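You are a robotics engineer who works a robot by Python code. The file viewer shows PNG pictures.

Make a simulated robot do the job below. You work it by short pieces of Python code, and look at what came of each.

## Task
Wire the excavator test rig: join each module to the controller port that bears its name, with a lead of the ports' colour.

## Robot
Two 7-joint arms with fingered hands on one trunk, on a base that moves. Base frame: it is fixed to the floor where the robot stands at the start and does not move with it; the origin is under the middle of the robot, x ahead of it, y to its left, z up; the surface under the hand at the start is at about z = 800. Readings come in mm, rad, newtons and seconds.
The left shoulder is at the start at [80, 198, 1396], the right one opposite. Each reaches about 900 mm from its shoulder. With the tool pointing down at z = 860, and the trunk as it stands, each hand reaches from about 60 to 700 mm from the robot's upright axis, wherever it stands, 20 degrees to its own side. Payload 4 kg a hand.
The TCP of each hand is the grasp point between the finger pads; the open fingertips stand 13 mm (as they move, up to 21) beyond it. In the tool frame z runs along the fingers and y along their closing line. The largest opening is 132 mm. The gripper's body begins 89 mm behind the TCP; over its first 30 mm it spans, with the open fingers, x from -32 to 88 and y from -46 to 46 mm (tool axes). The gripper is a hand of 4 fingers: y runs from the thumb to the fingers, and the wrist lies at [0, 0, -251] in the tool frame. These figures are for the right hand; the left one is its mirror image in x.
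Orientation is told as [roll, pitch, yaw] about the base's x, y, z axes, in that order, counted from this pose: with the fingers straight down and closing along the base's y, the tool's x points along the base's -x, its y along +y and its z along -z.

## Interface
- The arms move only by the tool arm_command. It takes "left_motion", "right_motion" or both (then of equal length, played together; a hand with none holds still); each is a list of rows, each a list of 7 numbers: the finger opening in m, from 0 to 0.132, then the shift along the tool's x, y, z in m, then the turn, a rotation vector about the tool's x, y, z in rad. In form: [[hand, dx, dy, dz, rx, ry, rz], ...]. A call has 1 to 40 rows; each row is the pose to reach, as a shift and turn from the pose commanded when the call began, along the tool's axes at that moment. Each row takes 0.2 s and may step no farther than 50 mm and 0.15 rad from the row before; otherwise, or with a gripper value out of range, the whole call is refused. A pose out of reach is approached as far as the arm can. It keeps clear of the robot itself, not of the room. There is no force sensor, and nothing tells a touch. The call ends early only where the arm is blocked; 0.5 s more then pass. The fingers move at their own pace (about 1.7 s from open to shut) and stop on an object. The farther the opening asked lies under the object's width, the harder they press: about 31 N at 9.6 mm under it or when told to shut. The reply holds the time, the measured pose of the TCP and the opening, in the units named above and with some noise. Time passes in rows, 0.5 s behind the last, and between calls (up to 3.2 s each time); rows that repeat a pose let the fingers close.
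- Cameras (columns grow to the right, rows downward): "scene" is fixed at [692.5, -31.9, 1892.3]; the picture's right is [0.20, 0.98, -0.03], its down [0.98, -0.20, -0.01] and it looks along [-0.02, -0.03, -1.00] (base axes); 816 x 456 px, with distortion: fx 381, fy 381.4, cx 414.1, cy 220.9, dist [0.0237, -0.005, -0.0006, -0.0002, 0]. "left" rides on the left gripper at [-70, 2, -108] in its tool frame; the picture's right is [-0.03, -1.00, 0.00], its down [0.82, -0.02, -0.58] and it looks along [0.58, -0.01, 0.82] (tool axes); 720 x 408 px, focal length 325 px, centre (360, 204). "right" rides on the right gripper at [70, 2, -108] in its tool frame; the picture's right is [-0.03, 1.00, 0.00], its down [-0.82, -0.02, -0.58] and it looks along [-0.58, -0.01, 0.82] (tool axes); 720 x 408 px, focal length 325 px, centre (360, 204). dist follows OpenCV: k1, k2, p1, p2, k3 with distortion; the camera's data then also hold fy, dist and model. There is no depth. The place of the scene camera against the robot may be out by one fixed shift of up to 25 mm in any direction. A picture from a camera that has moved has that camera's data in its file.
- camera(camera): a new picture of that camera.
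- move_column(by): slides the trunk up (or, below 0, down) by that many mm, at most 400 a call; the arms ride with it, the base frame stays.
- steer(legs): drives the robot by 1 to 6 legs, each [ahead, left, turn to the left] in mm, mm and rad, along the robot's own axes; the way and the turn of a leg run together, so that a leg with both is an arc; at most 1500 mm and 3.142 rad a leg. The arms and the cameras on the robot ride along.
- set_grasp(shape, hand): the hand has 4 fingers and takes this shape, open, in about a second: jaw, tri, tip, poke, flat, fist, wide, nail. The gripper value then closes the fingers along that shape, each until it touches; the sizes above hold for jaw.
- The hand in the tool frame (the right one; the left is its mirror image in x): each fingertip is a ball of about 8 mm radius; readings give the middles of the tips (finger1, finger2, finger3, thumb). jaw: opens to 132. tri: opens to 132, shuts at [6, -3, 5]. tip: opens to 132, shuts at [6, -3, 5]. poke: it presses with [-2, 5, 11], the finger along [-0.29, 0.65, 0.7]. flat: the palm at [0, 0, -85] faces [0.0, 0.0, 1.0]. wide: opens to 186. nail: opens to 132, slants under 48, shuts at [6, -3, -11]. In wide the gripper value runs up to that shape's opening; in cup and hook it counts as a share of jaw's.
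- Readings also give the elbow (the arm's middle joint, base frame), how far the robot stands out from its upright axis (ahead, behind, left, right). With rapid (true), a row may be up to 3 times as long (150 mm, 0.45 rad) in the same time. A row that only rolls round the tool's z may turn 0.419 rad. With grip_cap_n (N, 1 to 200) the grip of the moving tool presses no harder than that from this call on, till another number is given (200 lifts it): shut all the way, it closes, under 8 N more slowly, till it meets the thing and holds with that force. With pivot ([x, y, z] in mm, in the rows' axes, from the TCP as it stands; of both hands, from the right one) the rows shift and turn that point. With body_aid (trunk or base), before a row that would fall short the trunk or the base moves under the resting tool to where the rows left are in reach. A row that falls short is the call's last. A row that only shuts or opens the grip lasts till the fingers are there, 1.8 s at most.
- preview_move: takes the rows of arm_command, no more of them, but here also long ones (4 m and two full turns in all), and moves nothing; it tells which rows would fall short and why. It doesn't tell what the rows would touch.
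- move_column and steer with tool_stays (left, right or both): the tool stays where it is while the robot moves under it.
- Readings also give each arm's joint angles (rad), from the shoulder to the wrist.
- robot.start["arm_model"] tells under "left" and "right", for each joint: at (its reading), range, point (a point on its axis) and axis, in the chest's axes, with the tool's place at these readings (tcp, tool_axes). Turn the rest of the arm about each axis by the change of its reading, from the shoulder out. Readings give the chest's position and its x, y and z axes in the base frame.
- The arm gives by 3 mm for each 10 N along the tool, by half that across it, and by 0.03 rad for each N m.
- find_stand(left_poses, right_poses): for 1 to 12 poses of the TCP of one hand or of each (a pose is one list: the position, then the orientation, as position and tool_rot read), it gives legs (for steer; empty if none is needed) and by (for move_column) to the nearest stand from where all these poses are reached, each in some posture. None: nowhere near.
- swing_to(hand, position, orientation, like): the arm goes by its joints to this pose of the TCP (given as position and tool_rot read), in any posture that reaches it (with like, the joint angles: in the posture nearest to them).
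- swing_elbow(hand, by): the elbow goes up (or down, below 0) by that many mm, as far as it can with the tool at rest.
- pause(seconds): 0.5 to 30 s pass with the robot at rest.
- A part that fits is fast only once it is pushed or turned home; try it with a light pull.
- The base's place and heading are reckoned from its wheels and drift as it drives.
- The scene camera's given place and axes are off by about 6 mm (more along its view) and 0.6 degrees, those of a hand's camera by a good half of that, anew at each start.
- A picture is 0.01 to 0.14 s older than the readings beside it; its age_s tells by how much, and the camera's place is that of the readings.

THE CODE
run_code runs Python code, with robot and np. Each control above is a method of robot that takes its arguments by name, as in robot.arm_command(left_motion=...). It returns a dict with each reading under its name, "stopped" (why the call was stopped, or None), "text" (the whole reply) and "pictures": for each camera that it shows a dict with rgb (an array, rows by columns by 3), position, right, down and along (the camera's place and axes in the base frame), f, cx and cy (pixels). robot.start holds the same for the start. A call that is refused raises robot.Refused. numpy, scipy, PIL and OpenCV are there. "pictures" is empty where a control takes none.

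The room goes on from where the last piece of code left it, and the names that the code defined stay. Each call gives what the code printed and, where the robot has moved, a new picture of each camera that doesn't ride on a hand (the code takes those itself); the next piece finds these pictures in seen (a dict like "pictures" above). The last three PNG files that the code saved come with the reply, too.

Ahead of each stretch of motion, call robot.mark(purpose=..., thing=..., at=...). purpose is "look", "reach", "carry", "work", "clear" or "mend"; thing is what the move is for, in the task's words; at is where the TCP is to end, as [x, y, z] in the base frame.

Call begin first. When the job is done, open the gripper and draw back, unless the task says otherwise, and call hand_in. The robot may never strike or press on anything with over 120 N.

Request:
begin()

```text
The code runs in /workdir/runs/start0.
time_s: 0.0
left_position: [307.0, 84.1, 1049.1]
left_tool_rot: [0.0, 0.0, 0.0]
left_gripper_width: 131.9
left_shape: jaw
left_fingertips: [[-18.0, 74.1, 5.7], [18.3, 73.6, 4.7], [18.0, -73.9, 5.0], [-17.5, -73.9, 4.7]]
left_joint angles: [-0.464, -1.094, 1.618, 1.534, 1.868, 2.84, -2.382]
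left_elbow: [48.5, 210.1, 1191.9]
right_position: [393.9, -235.0, 1001.9]
right_tool_rot: [0.001, 0.0, -0.001]
right_gripper_width: 131.8
right_shape: jaw
right_fingertips: [[18.6, 74.3, 4.8], [-18.3, 74.1, 4.6], [-18.4, -74.5, 5.3], [17.2, -74.2, 5.5]]
right_joint angles: [0.122, -0.614, 1.223, 1.452, 1.848, 2.861, 0.154]
right_elbow: [111.0, -200.9, 1142.8]
trunk travel left (down, up): [-806.0, 34.0]
robot x, y, heading: [-1.4, 2.0, 0.001]
stands out: [445.0, 275.0, 339.0, 319.0]
chest position: [-0.0, 0.3, 1395.2]
chest axes: [[1.0, 0.0, -0.0009], [0.0, 1.0, 0.0002], [0.0009, -0.0002, 1.0]]
at 0 s; pictures: scene
```

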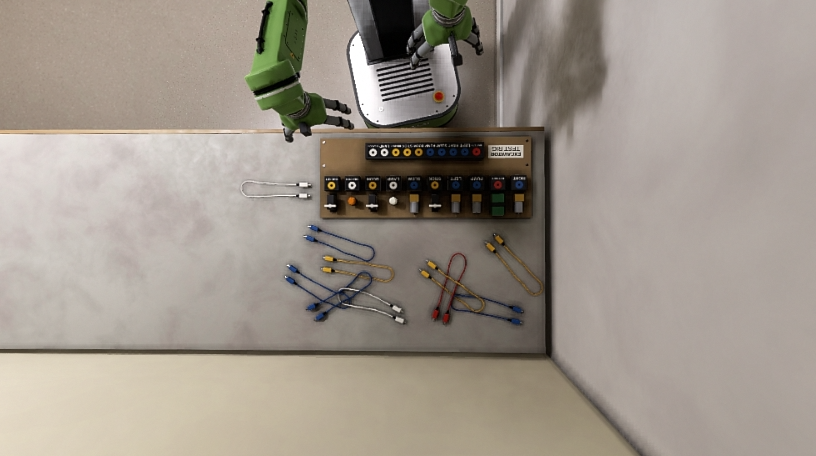

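```python
import numpy as np, cv2
from PIL import Image
print(robot.start.keys())
print(robot.start['arm_model'])
p=robot.start['pictures']['scene']
print({k:v for k,v in p.items() if k!='rgb'})
im=p['rgb']
Image.fromarray(im[120:340,230:560]).resize((1650,1100),Image.LANCZOS).save('z.png')
l=robot.camera(camera='left'); r=robot.camera(camera='right')
print(l['text'])
Image.fromarray(l['pictures']['left']['rgb']).save('l.png')
Image.fromarray(r['pictures']['right']['rgb']).save('r.png')
print({k:v for k,v in l['pictures']['left'].items() if k!='rgb'})
print({k:v for k,v in r['pictures']['right'].items() if k!='rgb'})
```

```text
dict_keys(['stopped', 'text', 'time_s', 'left_position', 'left_tool_rot', 'left_gripper_width', 'left_shape', 'left_fingertips', 'left_joint angles', 'left_elbow', 'right_position', 'right_tool_rot', 'right_gripper_width', 'right_shape', 'right_fingertips', 'right_joint angles', 'right_elbow', 'trunk travel left (down, up)', 'robot x, y, heading', 'stands out', 'chest position', 'chest axes', 'pictures', 'arm_model'])
{'left': {'at': [-0.46426, -1.09502, 1.6174, 1.53327, 1.8668, 2.83913, -2.3815], 'range': [[-1.8675, 1.8675], [-1.15192, 2.16421], [-0.45379, 1.65806], [0.03491, 2.56563], [-2.86234, 2.86234], [-2.86234, 2.86234], [-3.00197, 3.00197]], 'point': [[78.7, 197.8, 100.2], [78.8, 197.8, 0.2], [-54.6, 264.6, -76.9], [48.3, 213.1, -204.4], [140.6, 166.9, -190.6], [304.6, 84.7, -93.8], [304.7, 84.7, -163.8]], 'axis': [[-0.0009, 0.0002, 1.0], [-0.4477, -0.8942, -0.0002], [-0.4477, -0.8942, -0.0002], [-0.4477, -0.8942, -0.0002], [-0.7907, 0.396, -0.4668], [-0.6282, 0.5969, 0.4991], [-0.0012, 0.0006, 1.0]], 'slides': [False, False, False, False, False, False, False], 'tcp': [304.9, 84.6, -345.1], 'tool_axes': [[-1.0, 0.0, -0.0012], [0.0, 1.0,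 -0.0006], [0.0012, -0.0006, -1.0]]}, 'right': {'at': [0.12252, -0.61348, 1.22278, 1.45211, 1.84761, 2.8599, 0.15446], 'range': [[-1.8675, 1.8675], [-1.15192, 2.16421], [-0.45379, 1.65806], [0.03491, 2.56563], [-2.86234, 2.86234], [-2.86234, 2.86234], [-3.00197, 3.00197]], 'point': [[78.7, -197.3, 100.3], [78.8, -197.3, 0.2], [-17.1, -185.5, -137.2], [107.7, -200.9, -254.2], [210.1, -213.5, -239.9], [391.6, -235.8, -142.0], [391.8, -235.8, -212.0]], 'axis': [[0.0009, -0.0002, -1.0], [-0.1222, -0.9925, 0.0001], [-0.1222, -0.9925, 0.0001], [-0.1222, -0.9925, 0.0001], [0.8751, -0.1077, 0.4718], [0.8567, 0.1328, -0.4985], [0.002, 0.0002, -1.0]], 'slides': [False, False, False, False, False, False, False], 'tcp': [392.1, -235.8, -393.3], 'tool_axes': [[-1.0, 0.0005, -0.002], [0.0005, 1.0, 0.0002], [0.002, 0.0002, -1.0]]}}
{'position': array([ 692.5,  -31.9, 1892.3]), 'right': array([ 0.2005,  0.9792, -0.0306]), 'down': array([ 0.9795, -0.2009, -0.0109]), 'along': array([-0.0169, -0.0278, -0.9995]), 'f': 381.0, 'cx': 414.1, 'cy': 220.9, 'fy': 381.4, 'dist': array([ 0.0237, -0.005 , -0.0006, -0.0002,  0.    ]), 'model': 'radial', 'age_s': 0.072}
taken
{'position': array([ 376.8,   85.3, 1158.6]), 'right': array([ 0.0252, -0.9997,  0.001 ]), 'down': array([-0.816 , -0.0201,  0.5776]), 'along': array([-0.5775, -0.0154, -0.8163]), 'f': 325.2, 'cx': 360.0, 'cy': 204.0, 'age_s': 0.029}
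{'position': array([ 323.8, -234.3, 1108.3]), 'right': array([ 2.670e-02,  9.997e-01, -8.000e-04]), 'down': array([ 0.8165, -0.0214,  0.5769]), 'along': array([ 0.5767, -0.0161, -0.8168]), 'f': 325.2, 'cx': 360.0, 'cy': 204.0, 'age_s': 0.019}
at 0 s; pictures: z.png, l.png, r.png
```

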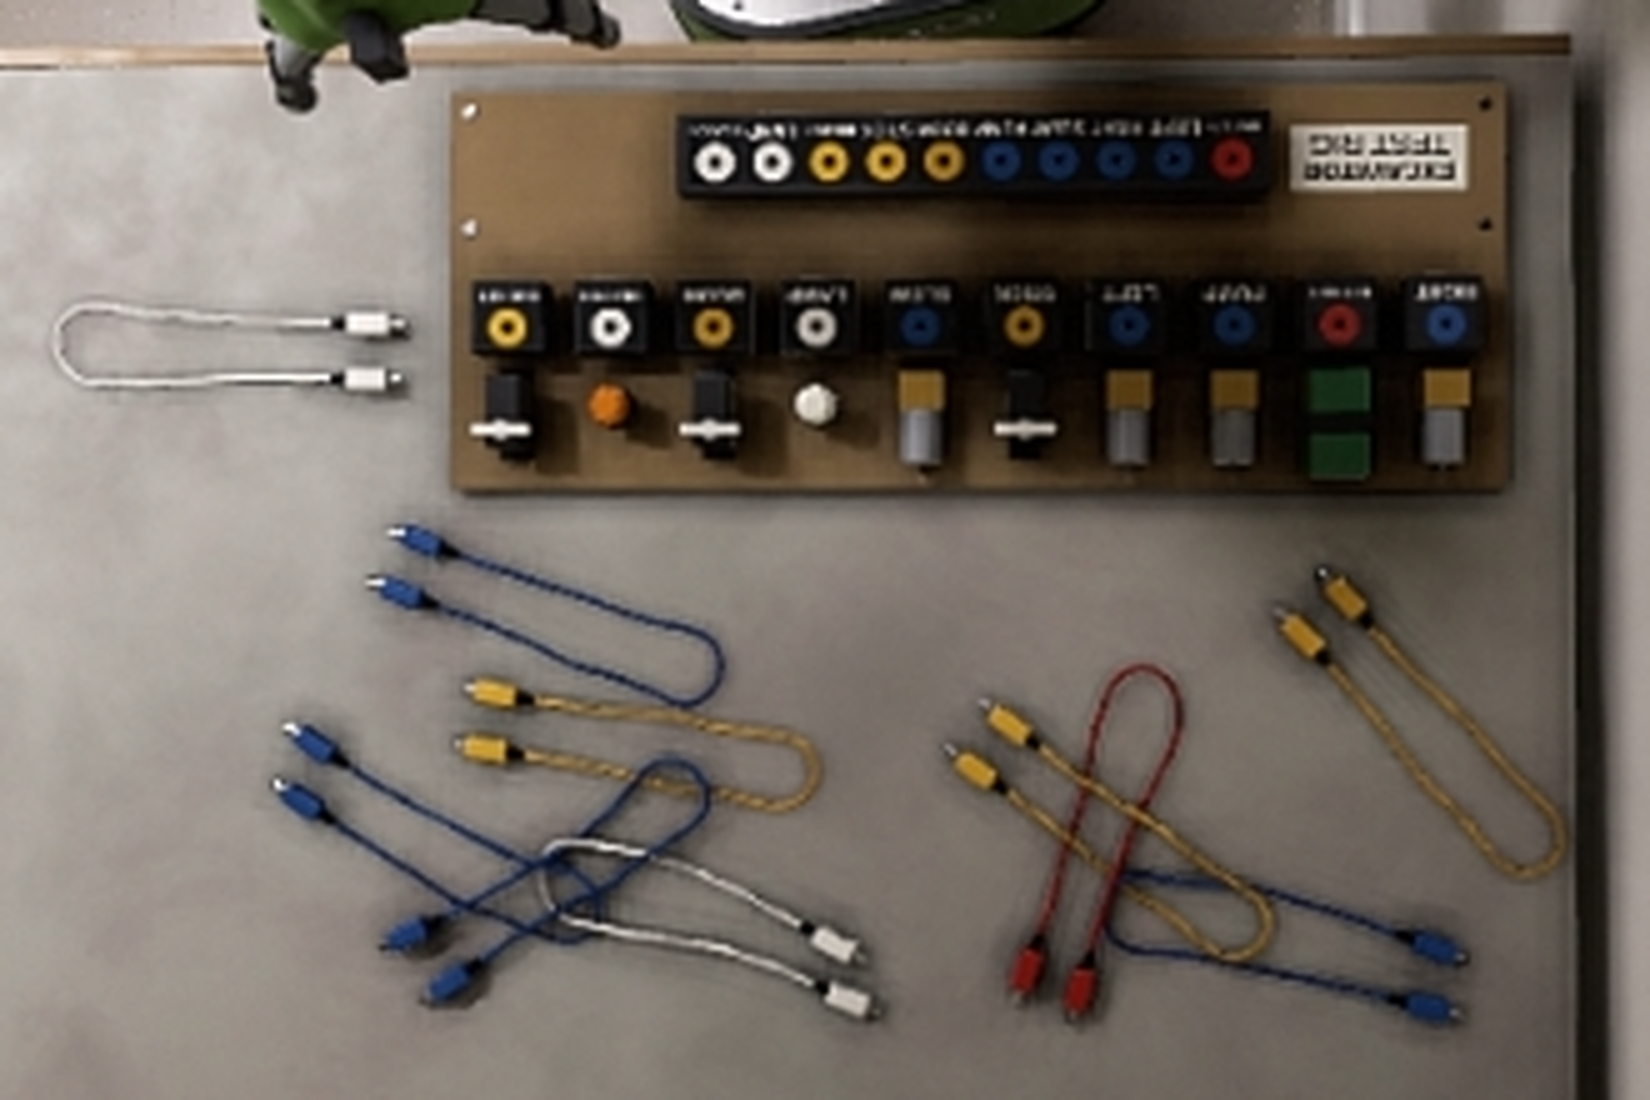

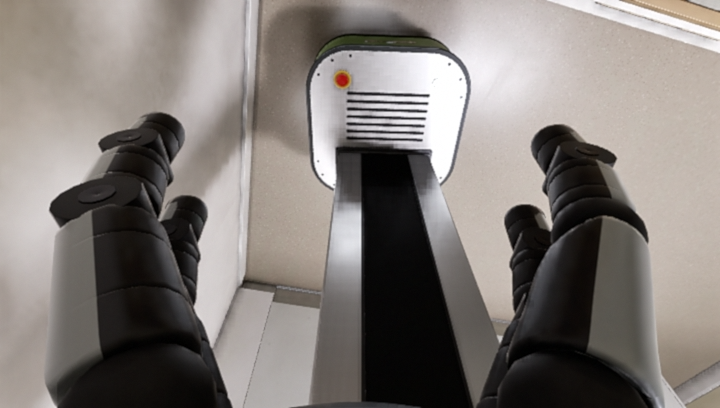

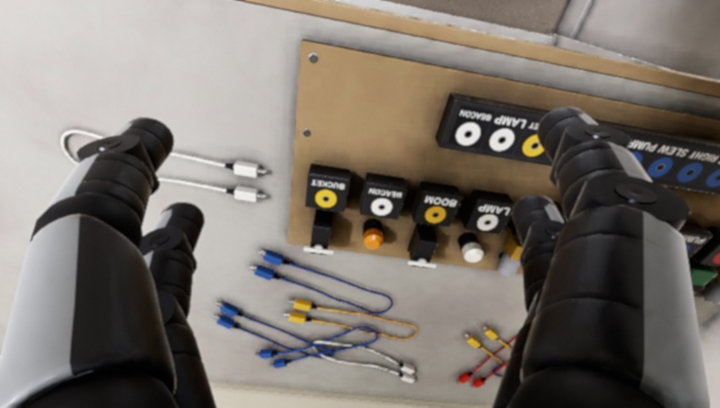

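```python
from scipy.spatial.transform import Rotation as Rot, Slerp
np.set_printoptions(precision=3,suppress=True,linewidth=160)
R0=np.diag([-1.,1,-1])
def rpy2R(rpy): return Rot.from_euler('xyz',rpy).as_matrix()@R0
def R2rpy(R): return Rot.from_matrix(R@R0).as_euler('xyz')
def unit(v): v=np.array(v,float); return v/np.linalg.norm(v)
def ray(p,px):
    K=np.array([[p['f'],0,p['cx']],[0,p.get('fy',p['f']),p['cy']],[0,0,1]])
    d=np.array(p.get('dist',np.zeros(5)),float)
    n=cv2.undistortPoints(np.array(px,float).reshape(1,1,2),K,d).ravel()
    return unit(n[0]*p['right']+n[1]*p['down']+p['along'])
def onz(p,px,z):
    d=ray(p,px); return p['position']+d*(z-p['position'][2])/d[2]
def proj(p,X):
    X=np.atleast_2d(np.array(X,float))-p['position']
    c=np.stack([X@p['right'],X@p['down'],X@p['along']],1)
    K=np.array([[p['f'],0,p['cx']],[0,p.get('fy',p['f']),p['cy']],[0,0,1]])
    d=np.array(p.get('dist',np.zeros(5)),float)
    return cv2.projectPoints(c.reshape(-1,1,3),np.zeros(3),np.zeros(3),K,d)[0].reshape(-1,2)
def avgpic(cam,n=6):
    ps=[robot.camera(camera=cam)['pictures'][cam] for i in range(n)]
    p=dict(ps[0]); p['rgb']=np.mean([q['rgb'].astype(float) for q in ps],0).round().astype(np.uint8)
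    for k in ['position','right','down','along']: p[k]=np.mean([q[k] for q in ps],0)
    return p
def zoom(p,box,s,name,rot=False,gamma=1.0):
    im=p['rgb'] if isinstance(p,dict) else p
    x0,y0,x1,y1=box
    c=im[y0:y1,x0:x1]
    if gamma!=1: c=(255*(c/255.)**gamma).astype(np.uint8)
    I=Image.fromarray(c).resize((int((x1-x0)*s),int((y1-y0)*s)),Image.BICUBIC)
    if rot: I=I.rotate(180)
    I.save(name)
S0=avgpic('scene',8)
Rr0=avgpic('right',6); L0=avgpic('left',3)
zoom(S0,(315,130,545,225),7,'a.png',rot=True,gamma=0.8)
zoom(Rr0,(200,80,560,400),4,'b.png',rot=True)
zoom(S0,(275,215,550,335),6,'c.png')
def z2p(x,y): return (230+(x+.5)/5-.5,120+(y+.5)/5-.5)
for n,q in dict(w1=(370,322),b1=(422,541),y1=(492,693),b2=(315,745),b3=(450,982),w2=(848,997),y2=(975,768),r=(1078,992),b4=(1430,1008),y3=(1345,595),edgeL=(100,45),edgeR=(1565,40),wall=(1575,900),c0=(714,162),c9=(1232,160),m0=(507,326),m9=(1445,322)).items():
    print(n,onz(S0,z2p(*q),840 if n[0] in 'cm' else 805))
```

```text
w1 [ 506.383 -352.42   805.   ]
b1 [ 635.755 -347.949  805.   ]
y1 [ 729.213 -325.586  805.   ]
b2 [ 738.114 -431.528  805.   ]
b3 [ 886.172 -381.693  805.   ]
w2 [ 938.964 -159.676  805.   ]
y2 [825.898 -62.681 805.   ]
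r [961.443 -30.872 805.   ]
b4 [1008.121  161.42   805.   ]
y3 [771.297 162.314 805.   ]
edgeL [ 318.413 -473.725  805.   ]
edgeR [489.448 346.036 805.   ]
wall [964.393 252.977 805.   ]
c0 [ 464.399 -136.246  840.   ]
c9 [522.409 143.918 840.   ]
m0 [ 530.062 -267.503  840.   ]
m9 [633.404 239.478 840.   ]
at 0 s; pictures: a.png, b.png, c.png
```

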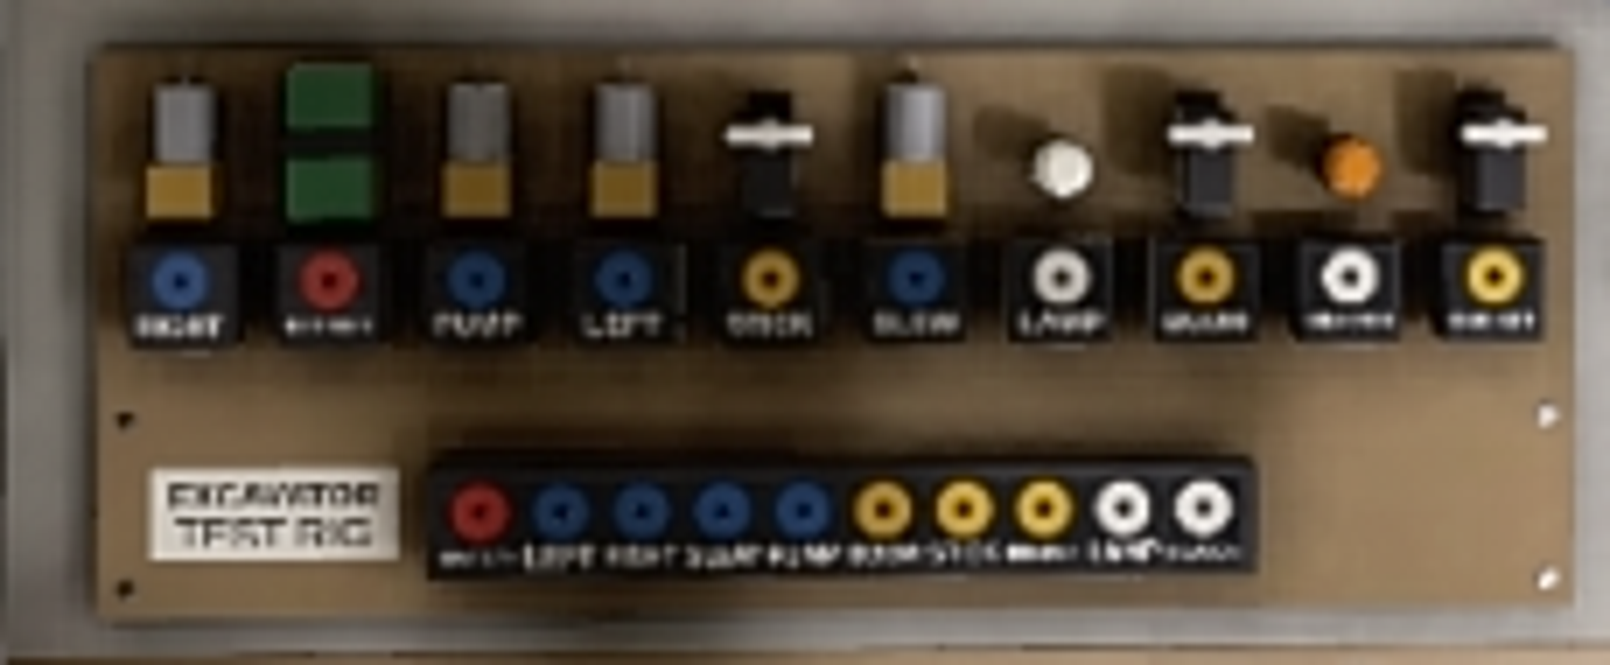

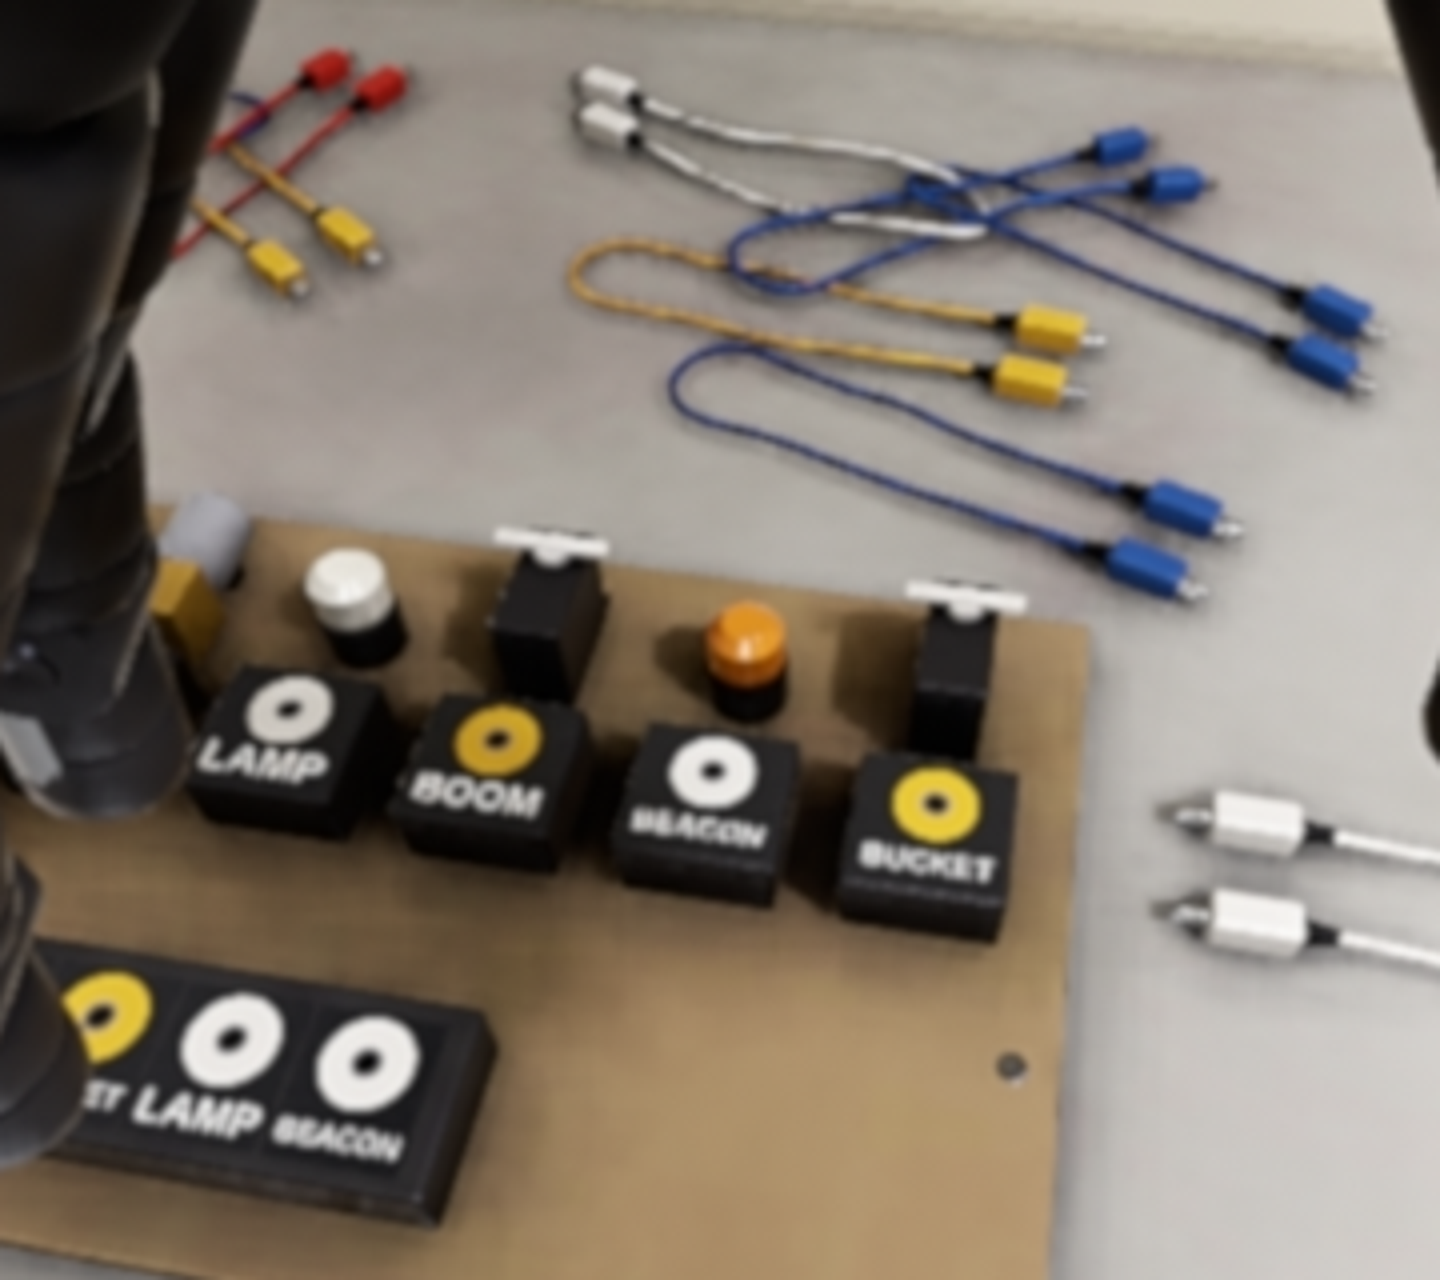

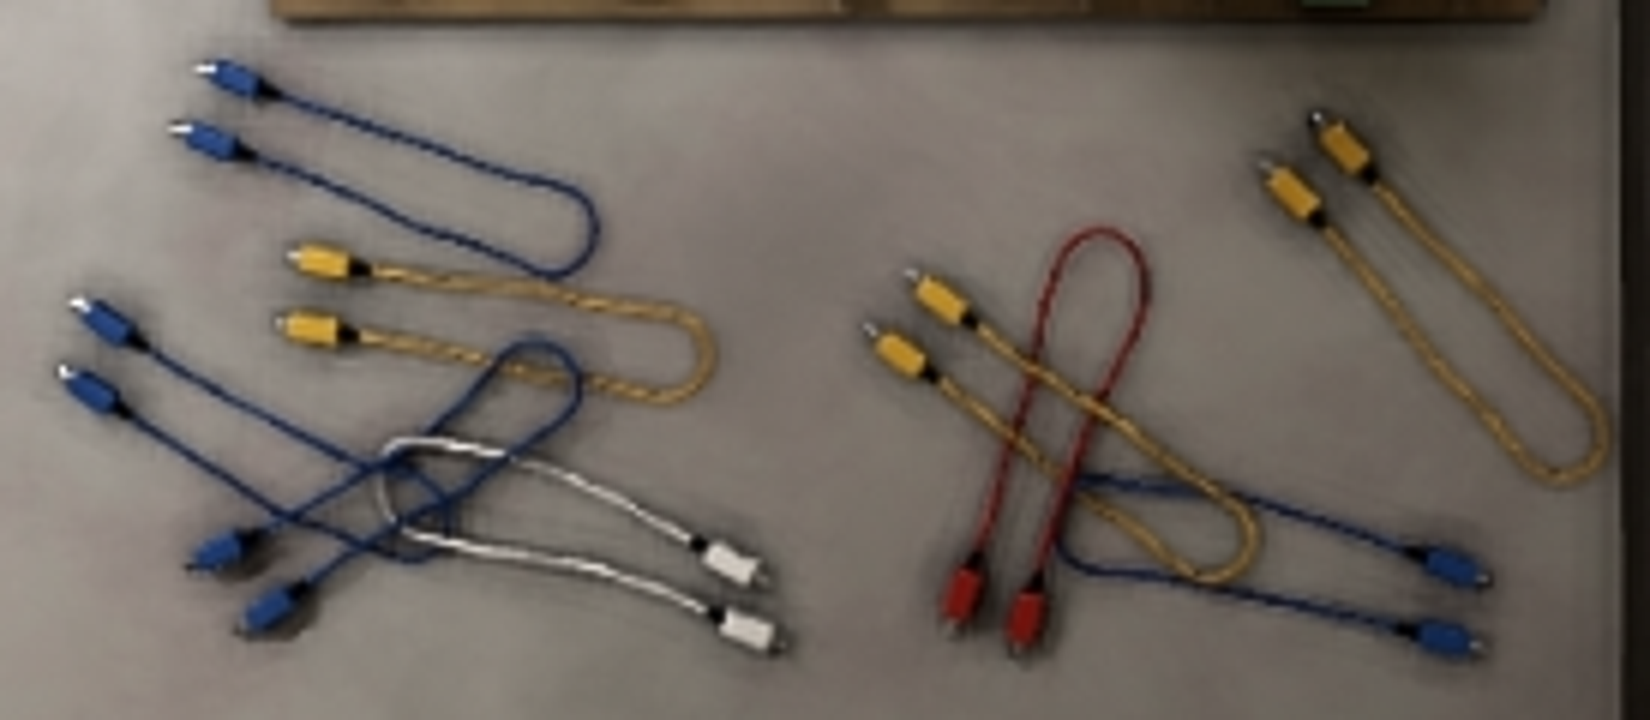

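```python
from scipy.optimize import least_squares
AM=robot.start['arm_model']
def rodr(a,t):
    K=np.array([[0,-a[2],a[1]],[a[2],0,-a[0]],[-a[1],a[0],0]])
    return np.eye(3)+np.sin(t)*K+(1-np.cos(t))*K@K
ARM={}
for h in ['left','right']:
    m=AM[h]
    ARM[h]=dict(at=np.array(m['at']),rng=np.array(m['range']),pt=np.array(m['point']),ax=np.array([unit(a) for a in m['axis']]),tcp=np.array(m['tcp']),R=np.array(m['tool_axes']).T)
def fk(h,q,full=False):
    A=ARM[h]; R=np.eye(3); t=np.zeros(3); P=[];W=[]
    for i in range(7):
        P.append(R@A['pt'][i]+t); W.append(R@A['ax'][i])
        Ri=rodr(A['ax'][i],q[i]-A['at'][i])
        t=R@(A['pt'][i]-Ri@A['pt'][i])+t; R=R@Ri
    p=R@A['tcp']+t; Rt=R@A['R']
    if full: return p,Rt,np.array(P),np.array(W)
    return p,Rt
def ik(h,p,R,q0,iters=80,marg=0.03):
    A=ARM[h]; q=np.array(q0,float); lo=A['rng'][:,0]+marg; hi=A['rng'][:,1]-marg
    q=np.clip(q,lo,hi)
    for it in range(iters):
        pp,RR,P,W=fk(h,q,True)
        e=np.r_[(p-pp)/300,Rot.from_matrix(R@RR.T).as_rotvec()]
        n=np.linalg.norm(e)
        if n<2e-4: break
        J=np.vstack([np.cross(W,pp-P).T/300,W.T])
        if n>0.4: e=e*0.4/n
        free=np.ones(7,bool)
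        for k in range(4):
            Jf=J*free
            dq=Jf.T@np.linalg.solve(Jf@Jf.T+1e-3*np.eye(6),e)
            bad=((q<=lo+1e-6)&(dq<0))|((q>=hi-1e-6)&(dq>0))
            if not bad.any(): break
            free&=~bad
        q=np.clip(q+dq,lo,hi)
    pp,RR=fk(h,q)
    return q,np.linalg.norm(p-pp),np.linalg.norm(Rot.from_matrix(R@RR.T).as_rotvec())
for h in ARM:
    q=np.array(robot.start[h+'_joint angles']); print(fk(h,q)[0]+np.array(robot.start['chest position']))
    P=ARM[h]['pt']; print(np.linalg.norm(np.diff(P,axis=0),axis=1))
    W=ARM[h]['ax']; print(np.degrees(np.arccos(np.clip((W[1:]*W[:-1]).sum(1),-1,1))))
Image.fromarray(cv2.resize(L0['rgb'][0:160,480:720],None,fx=5,fy=5,interpolation=cv2.INTER_CUBIC)).save('a.png')
zoom(S0,(220,0,560,150),4,'b.png')
```

```text
[ 305.229   84.308 1050.809]
[100.    167.935 171.747 104.135 207.42   70.   ]
[89.999  0.     0.    90.001 59.992 59.986]
[ 391.931 -234.995 1001.795]
[100.1   167.973 171.759 104.159 207.422  70.   ]
[90.001  0.     0.    90.    59.988 59.985]
at 0 s; pictures: a.png, b.png
```

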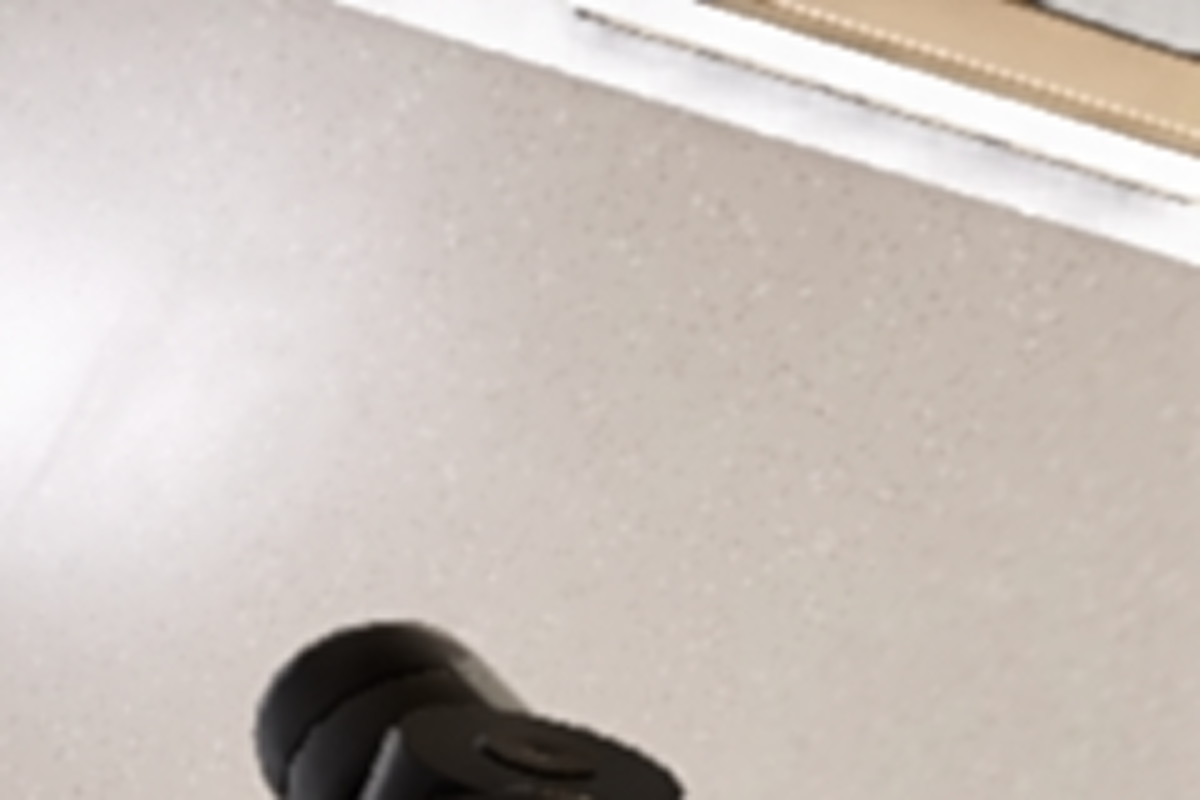

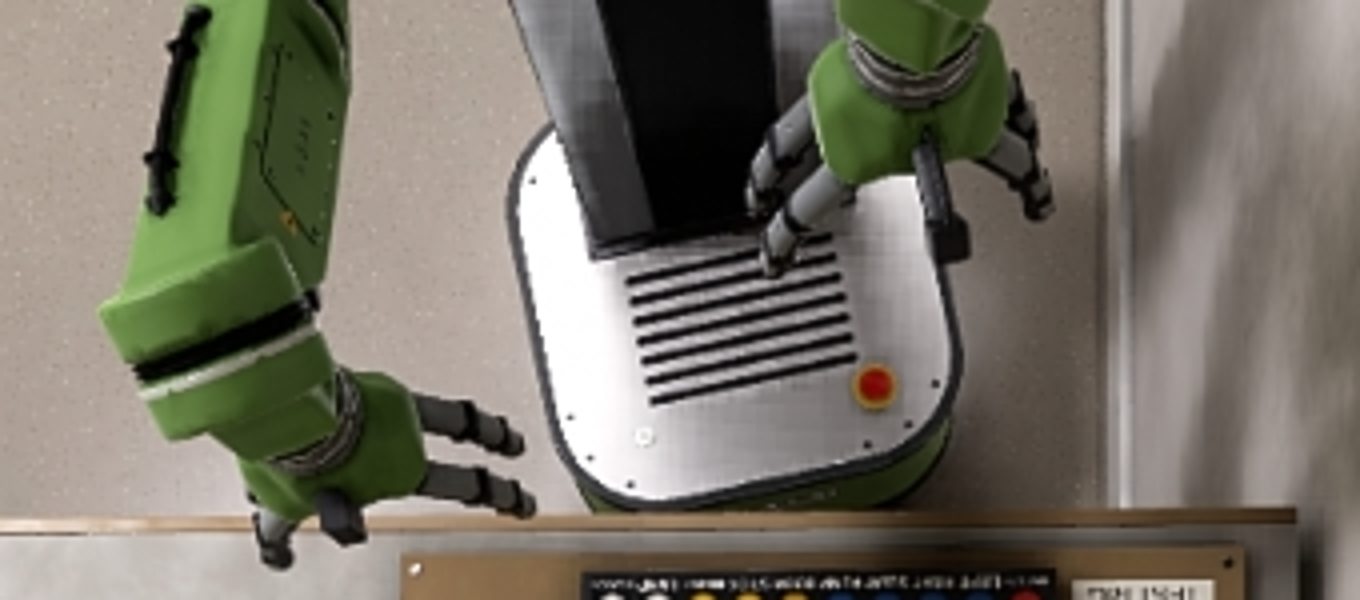

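```python
robot.mark(purpose='reach',thing='white lead',at=[506,-352,808])
r=robot.set_grasp(shape='tip',hand='right')
print(r['text'])
P=avgpic('right',3); zoom(P,(0,0,720,408),2,'a.png',gamma=0.7)
S=avgpic('scene',3); zoom(S,(240,50,380,170),7,'b.png',gamma=0.8)
```

```text
time_s: 0.9
left_position: [307.0, 84.1, 1048.7]
left_tool_rot: [0.0, 0.002, 0.0]
left_gripper_width: 131.9
left_shape: jaw
left_fingertips: [[-18.0, 74.1, 5.7], [18.3, 73.6, 4.7], [18.0, -73.9, 5.0], [-17.5, -73.9, 4.7]]
left_joint angles: [-0.464, -1.094, 1.616, 1.532, 1.868, 2.84, -2.381]
left_elbow: [48.5, 210.1, 1191.9]
right_position: [393.7, -235.0, 1001.8]
right_tool_rot: [0.001, 0.0, -0.001]
right_gripper_width: 131.8
right_shape: tip
right_fingertips: [[18.6, 74.3, 4.8], [-18.3, 74.1, 4.6], [-18.4, -74.5, 5.3], [17.2, -74.2, 5.5]]
right_joint angles: [0.122, -0.614, 1.223, 1.452, 1.847, 2.861, 0.154]
right_elbow: [111.0, -200.9, 1142.8]
trunk travel left (down, up): [-806.0, 34.0]
robot x, y, heading: [-1.4, 2.0, 0.001]
stands out: [445.0, 275.0, 339.0, 319.0]
chest position: [-0.0, 0.3, 1395.2]
chest axes: [[1.0, 0.0, -0.0009], [0.0, 1.0, 0.0002], [0.0009, -0.0002, 1.0]]
at 1 s; pictures: scene, a.png, b.png
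```

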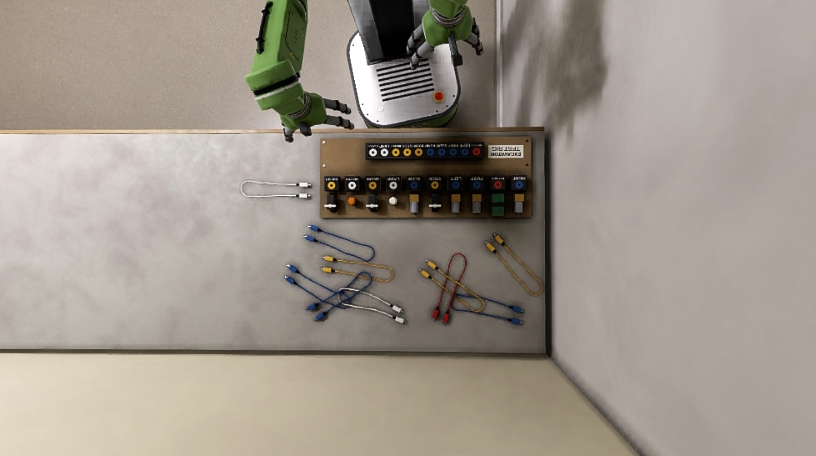

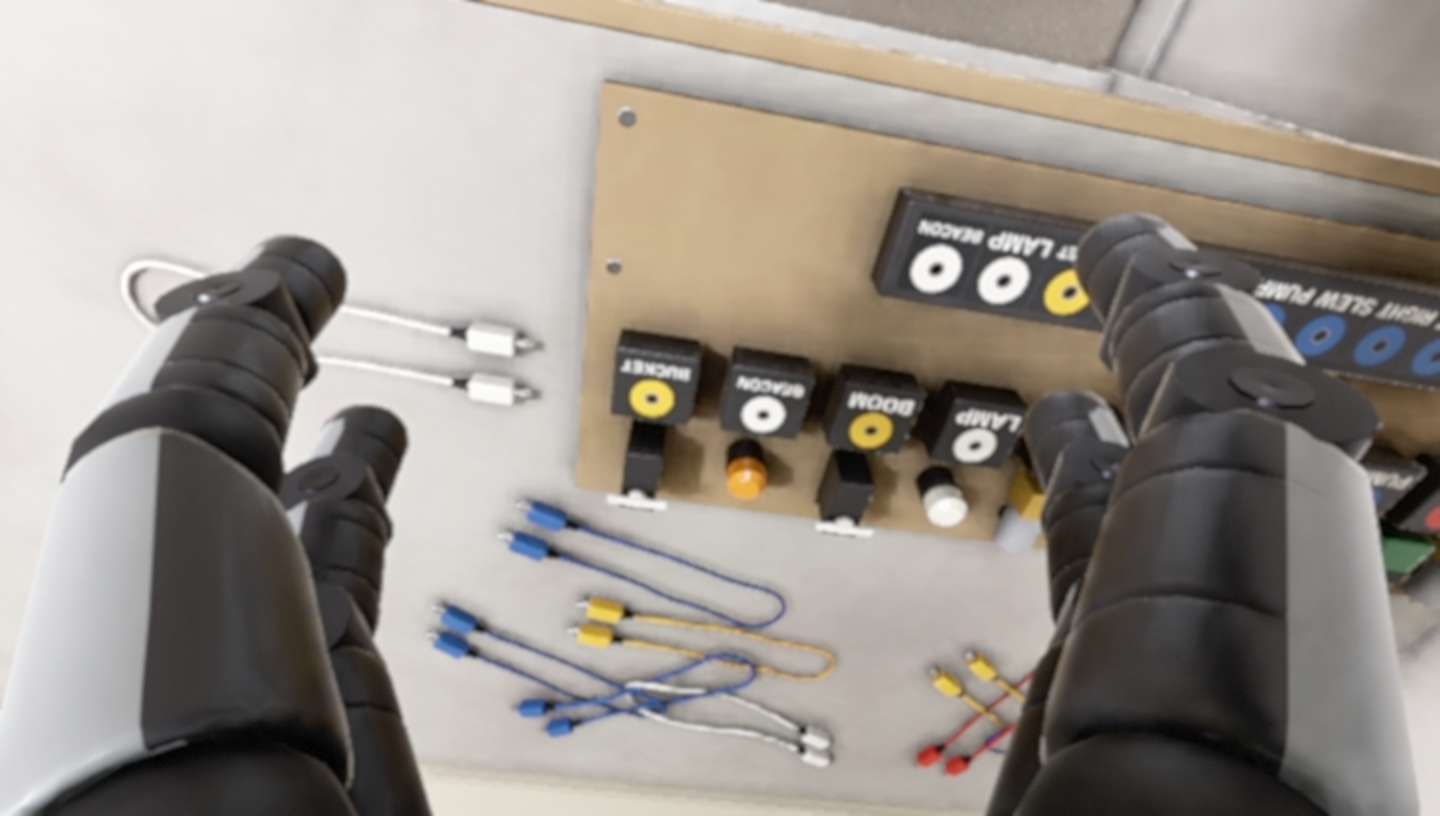

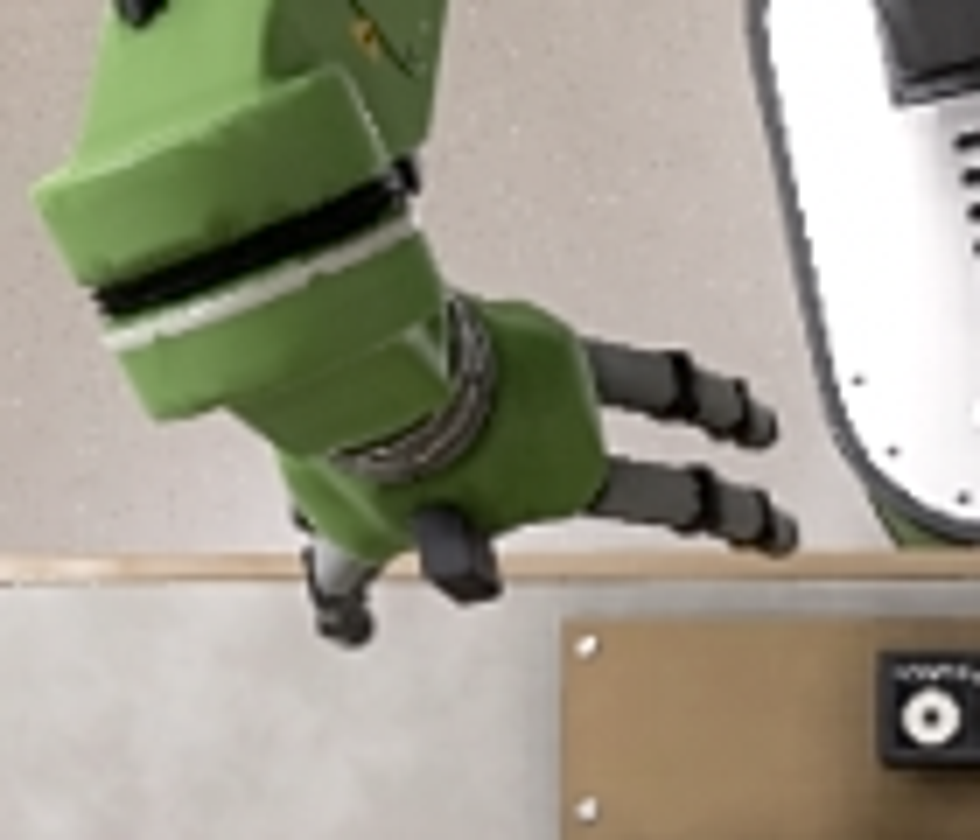

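```python
ST=dict(r)
CMD={}
def upd(r):
    global ST
    ST=dict(r); return r
def meas(h): return np.array(ST[h+'_position'],float),rpy2R(ST[h+'_tool_rot'])
def sync(h): CMD[h]=meas(h)
for h in ['left','right']: sync(h)
GR={'left':0.132,'right':0.132}
def mkrows(h,poses,grips):
    p0,R_0=CMD[h]
    return [[float(g)]+list(map(float,R_0.T@(p-p0)/1000))+list(map(float,Rot.from_matrix(R_0.T@R).as_rotvec())) for (p,R),g in zip(poses,grips)]
def line(A,B,vs=40,ws=0.13,nmin=1,ease=False):
    d=np.linalg.norm(B[0]-A[0]); rv=Rot.from_matrix(A[1].T@B[1]).as_rotvec(); a=np.linalg.norm(rv)
    n=max(nmin,int(np.ceil(max(d/vs,a/ws))))
    ts=np.arange(1,n+1)/n
    return [(A[0]+(B[0]-A[0])*t,A[1]@Rot.from_rotvec(rv*t).as_matrix()) for t in ts]
def brief(h):
    print(h,'t',ST['time_s'],'pos',ST[h+'_position'],'rot',ST[h+'_tool_rot'],'w',ST[h+'_gripper_width'],'stopped',ST['stopped'])
    print('  q',ST[h+'_joint angles'],'chest',ST['chest position'],'tips',ST[h+'_fingertips'])
def play(h,poses,g=None,**kw):
    if g is None: g=GR[h]
    grips=[g]*len(poses) if np.isscalar(g) else list(g)
    for i in range(0,len(poses),40):
        ps=poses[i:i+40]; gs=grips[i:i+40]
        r=upd(robot.arm_command(**{h+'_motion':mkrows(h,ps,gs)},**kw))
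        CMD[h]=(np.array(ps[-1][0],float),ps[-1][1]); GR[h]=gs[-1]
        if r['stopped']:
            print('STOPPED',r['text']); sync(h); break
    p,R=meas(h)
    print('err',p-CMD[h][0],Rot.from_matrix(R@CMD[h][1].T).as_rotvec())
    brief(h)
    return r
robot.mark(purpose='reach',thing='white lead',at=[506,-352,808])
ps=line(CMD['right'],(np.array([440,-335,940.]),CMD['right'][1]),nmin=7)
r=play('right',ps,0.036)
print(r['text']); print(r['pictures'].keys())
P1=avgpic('right',4); zoom(P1,(0,0,720,408),2,'a.png',gamma=0.7)
S=avgpic('scene',3); zoom(S,(210,70,350,220),6,'b.png',gamma=0.8)
```

```text
err [ 0.2 -0.2  1.2] [0. 0. 0.]
right t 3.5 pos [440.2, -335.2, 941.2] rot [0.001, 0.0, -0.001] w 35.6 stopped None
  q [0.367, -0.281, 0.937, 1.248, 2.196, 2.45, 0.258] chest [1.3, 0.1, 1399.5] tips [[17.9, 25.0, 5.4], [-18.3, 24.8, 5.3], [-18.8, -26.1, 4.5], [18.0, -27.2, 4.8]]
time_s: 3.5
left_position: [307.3, 83.7, 1049.1]
left_tool_rot: [0.0, 0.002, 0.0]
left_gripper_width: 131.9
left_shape: jaw
left_fingertips: [[-18.0, 74.1, 5.7], [18.3, 73.6, 4.7], [18.0, -73.9, 5.0], [-17.5, -73.9, 4.7]]
left_joint angles: [-0.464, -1.086, 1.602, 1.536, 1.871, 2.834, -2.377]
left_elbow: [48.0, 212.4, 1195.7]
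right_position: [440.2, -335.2, 941.2]
right_tool_rot: [0.001, 0.0, -0.001]
right_gripper_width: 35.6
right_shape: tip
right_fingertips: [[17.9, 25.0, 5.4], [-18.3, 24.8, 5.3], [-18.8, -26.1, 4.5], [18.0, -27.2, 4.8]]
right_joint angles: [0.367, -0.281, 0.937, 1.248, 2.196, 2.45, 0.258]
right_elbow: [160.3, -227.4, 1125.8]
right joints allow a turn about the tool's z of: [2.967, -3.491]
trunk travel left (down, up): [-806.0, 34.0]
robot x, y, heading: [-1.4, 2.0, 0.001]
stands out: [495.0, 275.0, 339.0, 401.0]
chest position: [1.3, 0.1, 1399.5]
chest axes: [[1.0, 0.0, -0.0011], [0.0, 1.0, 0.0004], [0.0011, -0.0004, 1.0]]
dict_keys([])
at 4 s; pictures: scene, a.png, b.png
```

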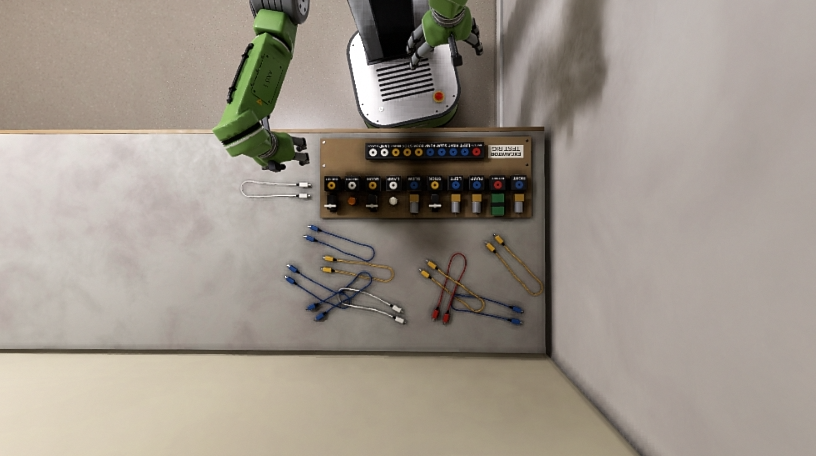

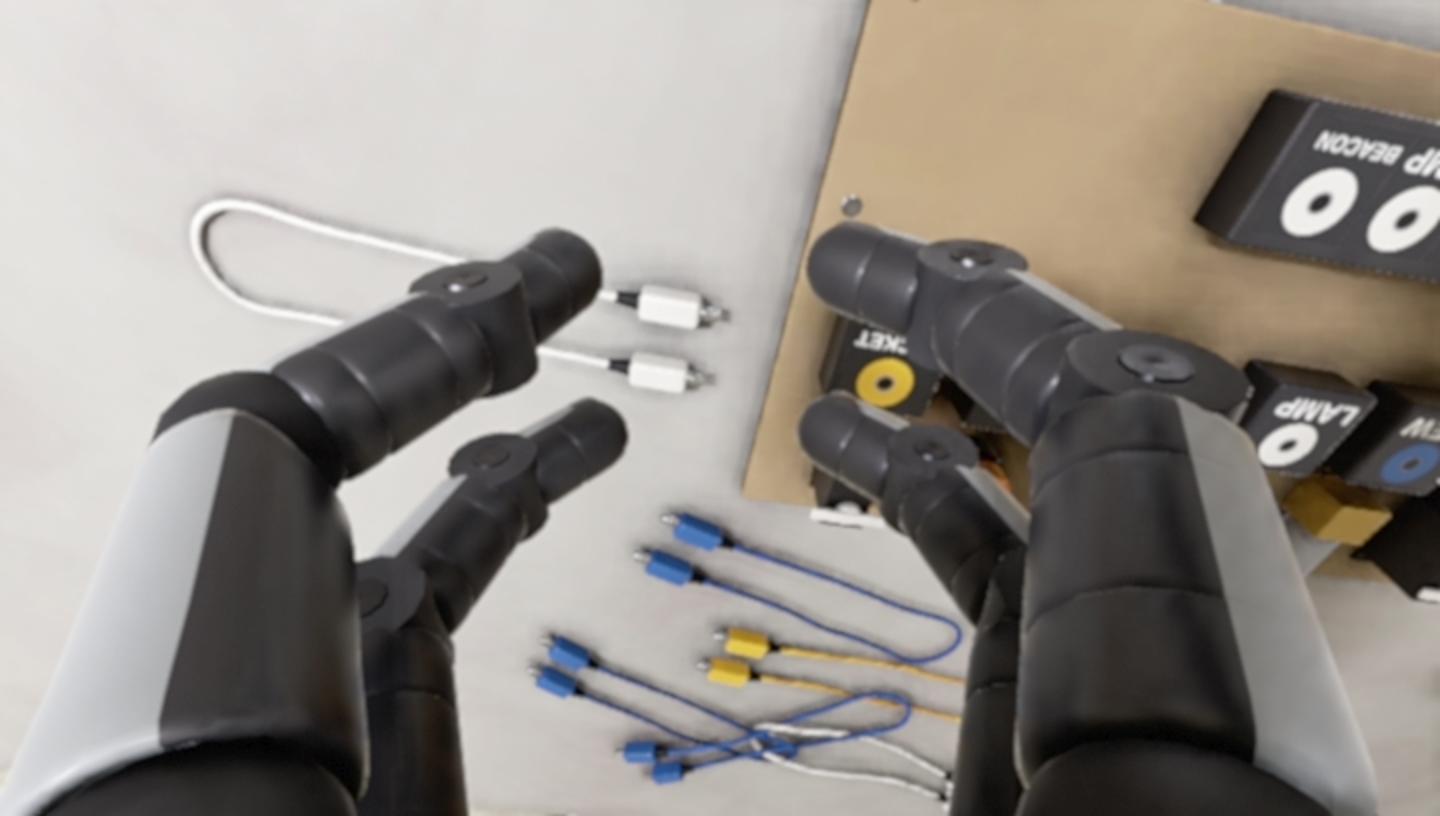

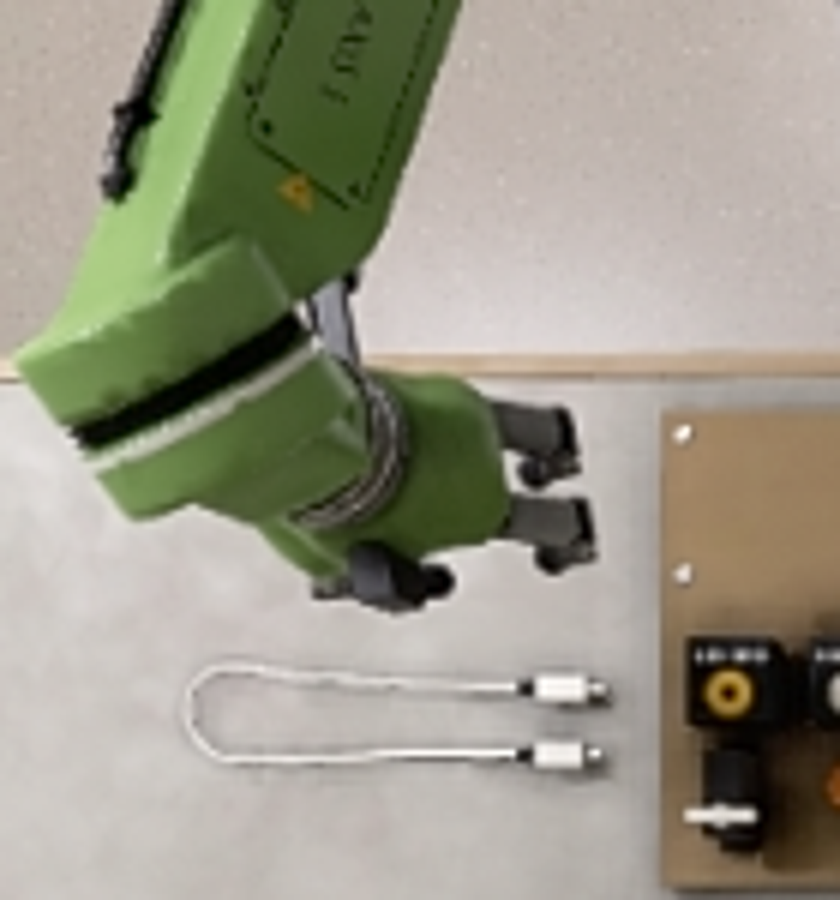

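```python
def tri(obs):
    A=np.zeros((3,3));b=np.zeros(3)
    for p,px in obs:
        d=ray(p,px);M=np.eye(3)-np.outer(d,d);A+=M;b+=M@p['position']
    X=np.linalg.solve(A,b)
    return X,[float(np.linalg.norm(proj(p,X)[0]-px)) for p,px in obs]
def gridzoom(p,box,s,name,step=10,gamma=1.0,pts=None,lines=None):
    from PIL import ImageDraw
    x0,y0,x1,y1=box
    c=p['rgb'][y0:y1,x0:x1]
    if gamma!=1: c=(255*(c/255.)**gamma).astype(np.uint8)
    I=Image.fromarray(c).resize((int((x1-x0)*s),int((y1-y0)*s)),Image.BICUBIC)
    D=ImageDraw.Draw(I)
    f=lambda q:((q[0]+.5-x0)*s,(q[1]+.5-y0)*s)
    if step:
        for x in range((x0//step+1)*step,x1,step): X=f((x,0))[0]; D.line([X,0,X,6],fill=(255,0,255)); D.text((X-8,7),str(x),fill=(255,0,255))
        for y in range((y0//step+1)*step,y1,step): Y=f((0,y))[1]; D.line([0,Y,6,Y],fill=(255,0,255)); D.text((8,Y-5),str(y),fill=(255,0,255))
    if pts is not None:
        for q in pts: X,Y=f(q); D.line([X-4,Y,X+4,Y],fill=(0,255,0)); D.line([X,Y-4,X,Y+4],fill=(0,255,0))
    if lines is not None:
        for a,b in lines: D.line([*f(a),*f(b)],fill=(0,255,0))
    if name: I.save(name)
    return I
gridzoom(Rr0,(200,30,560,290),4,'a.png',step=20,gamma=0.6)
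gridzoom(P1,(290,20,720,310),4,'b.png',step=20,gamma=0.6)
```

```text
at 4 s; pictures: a.png, b.png
```

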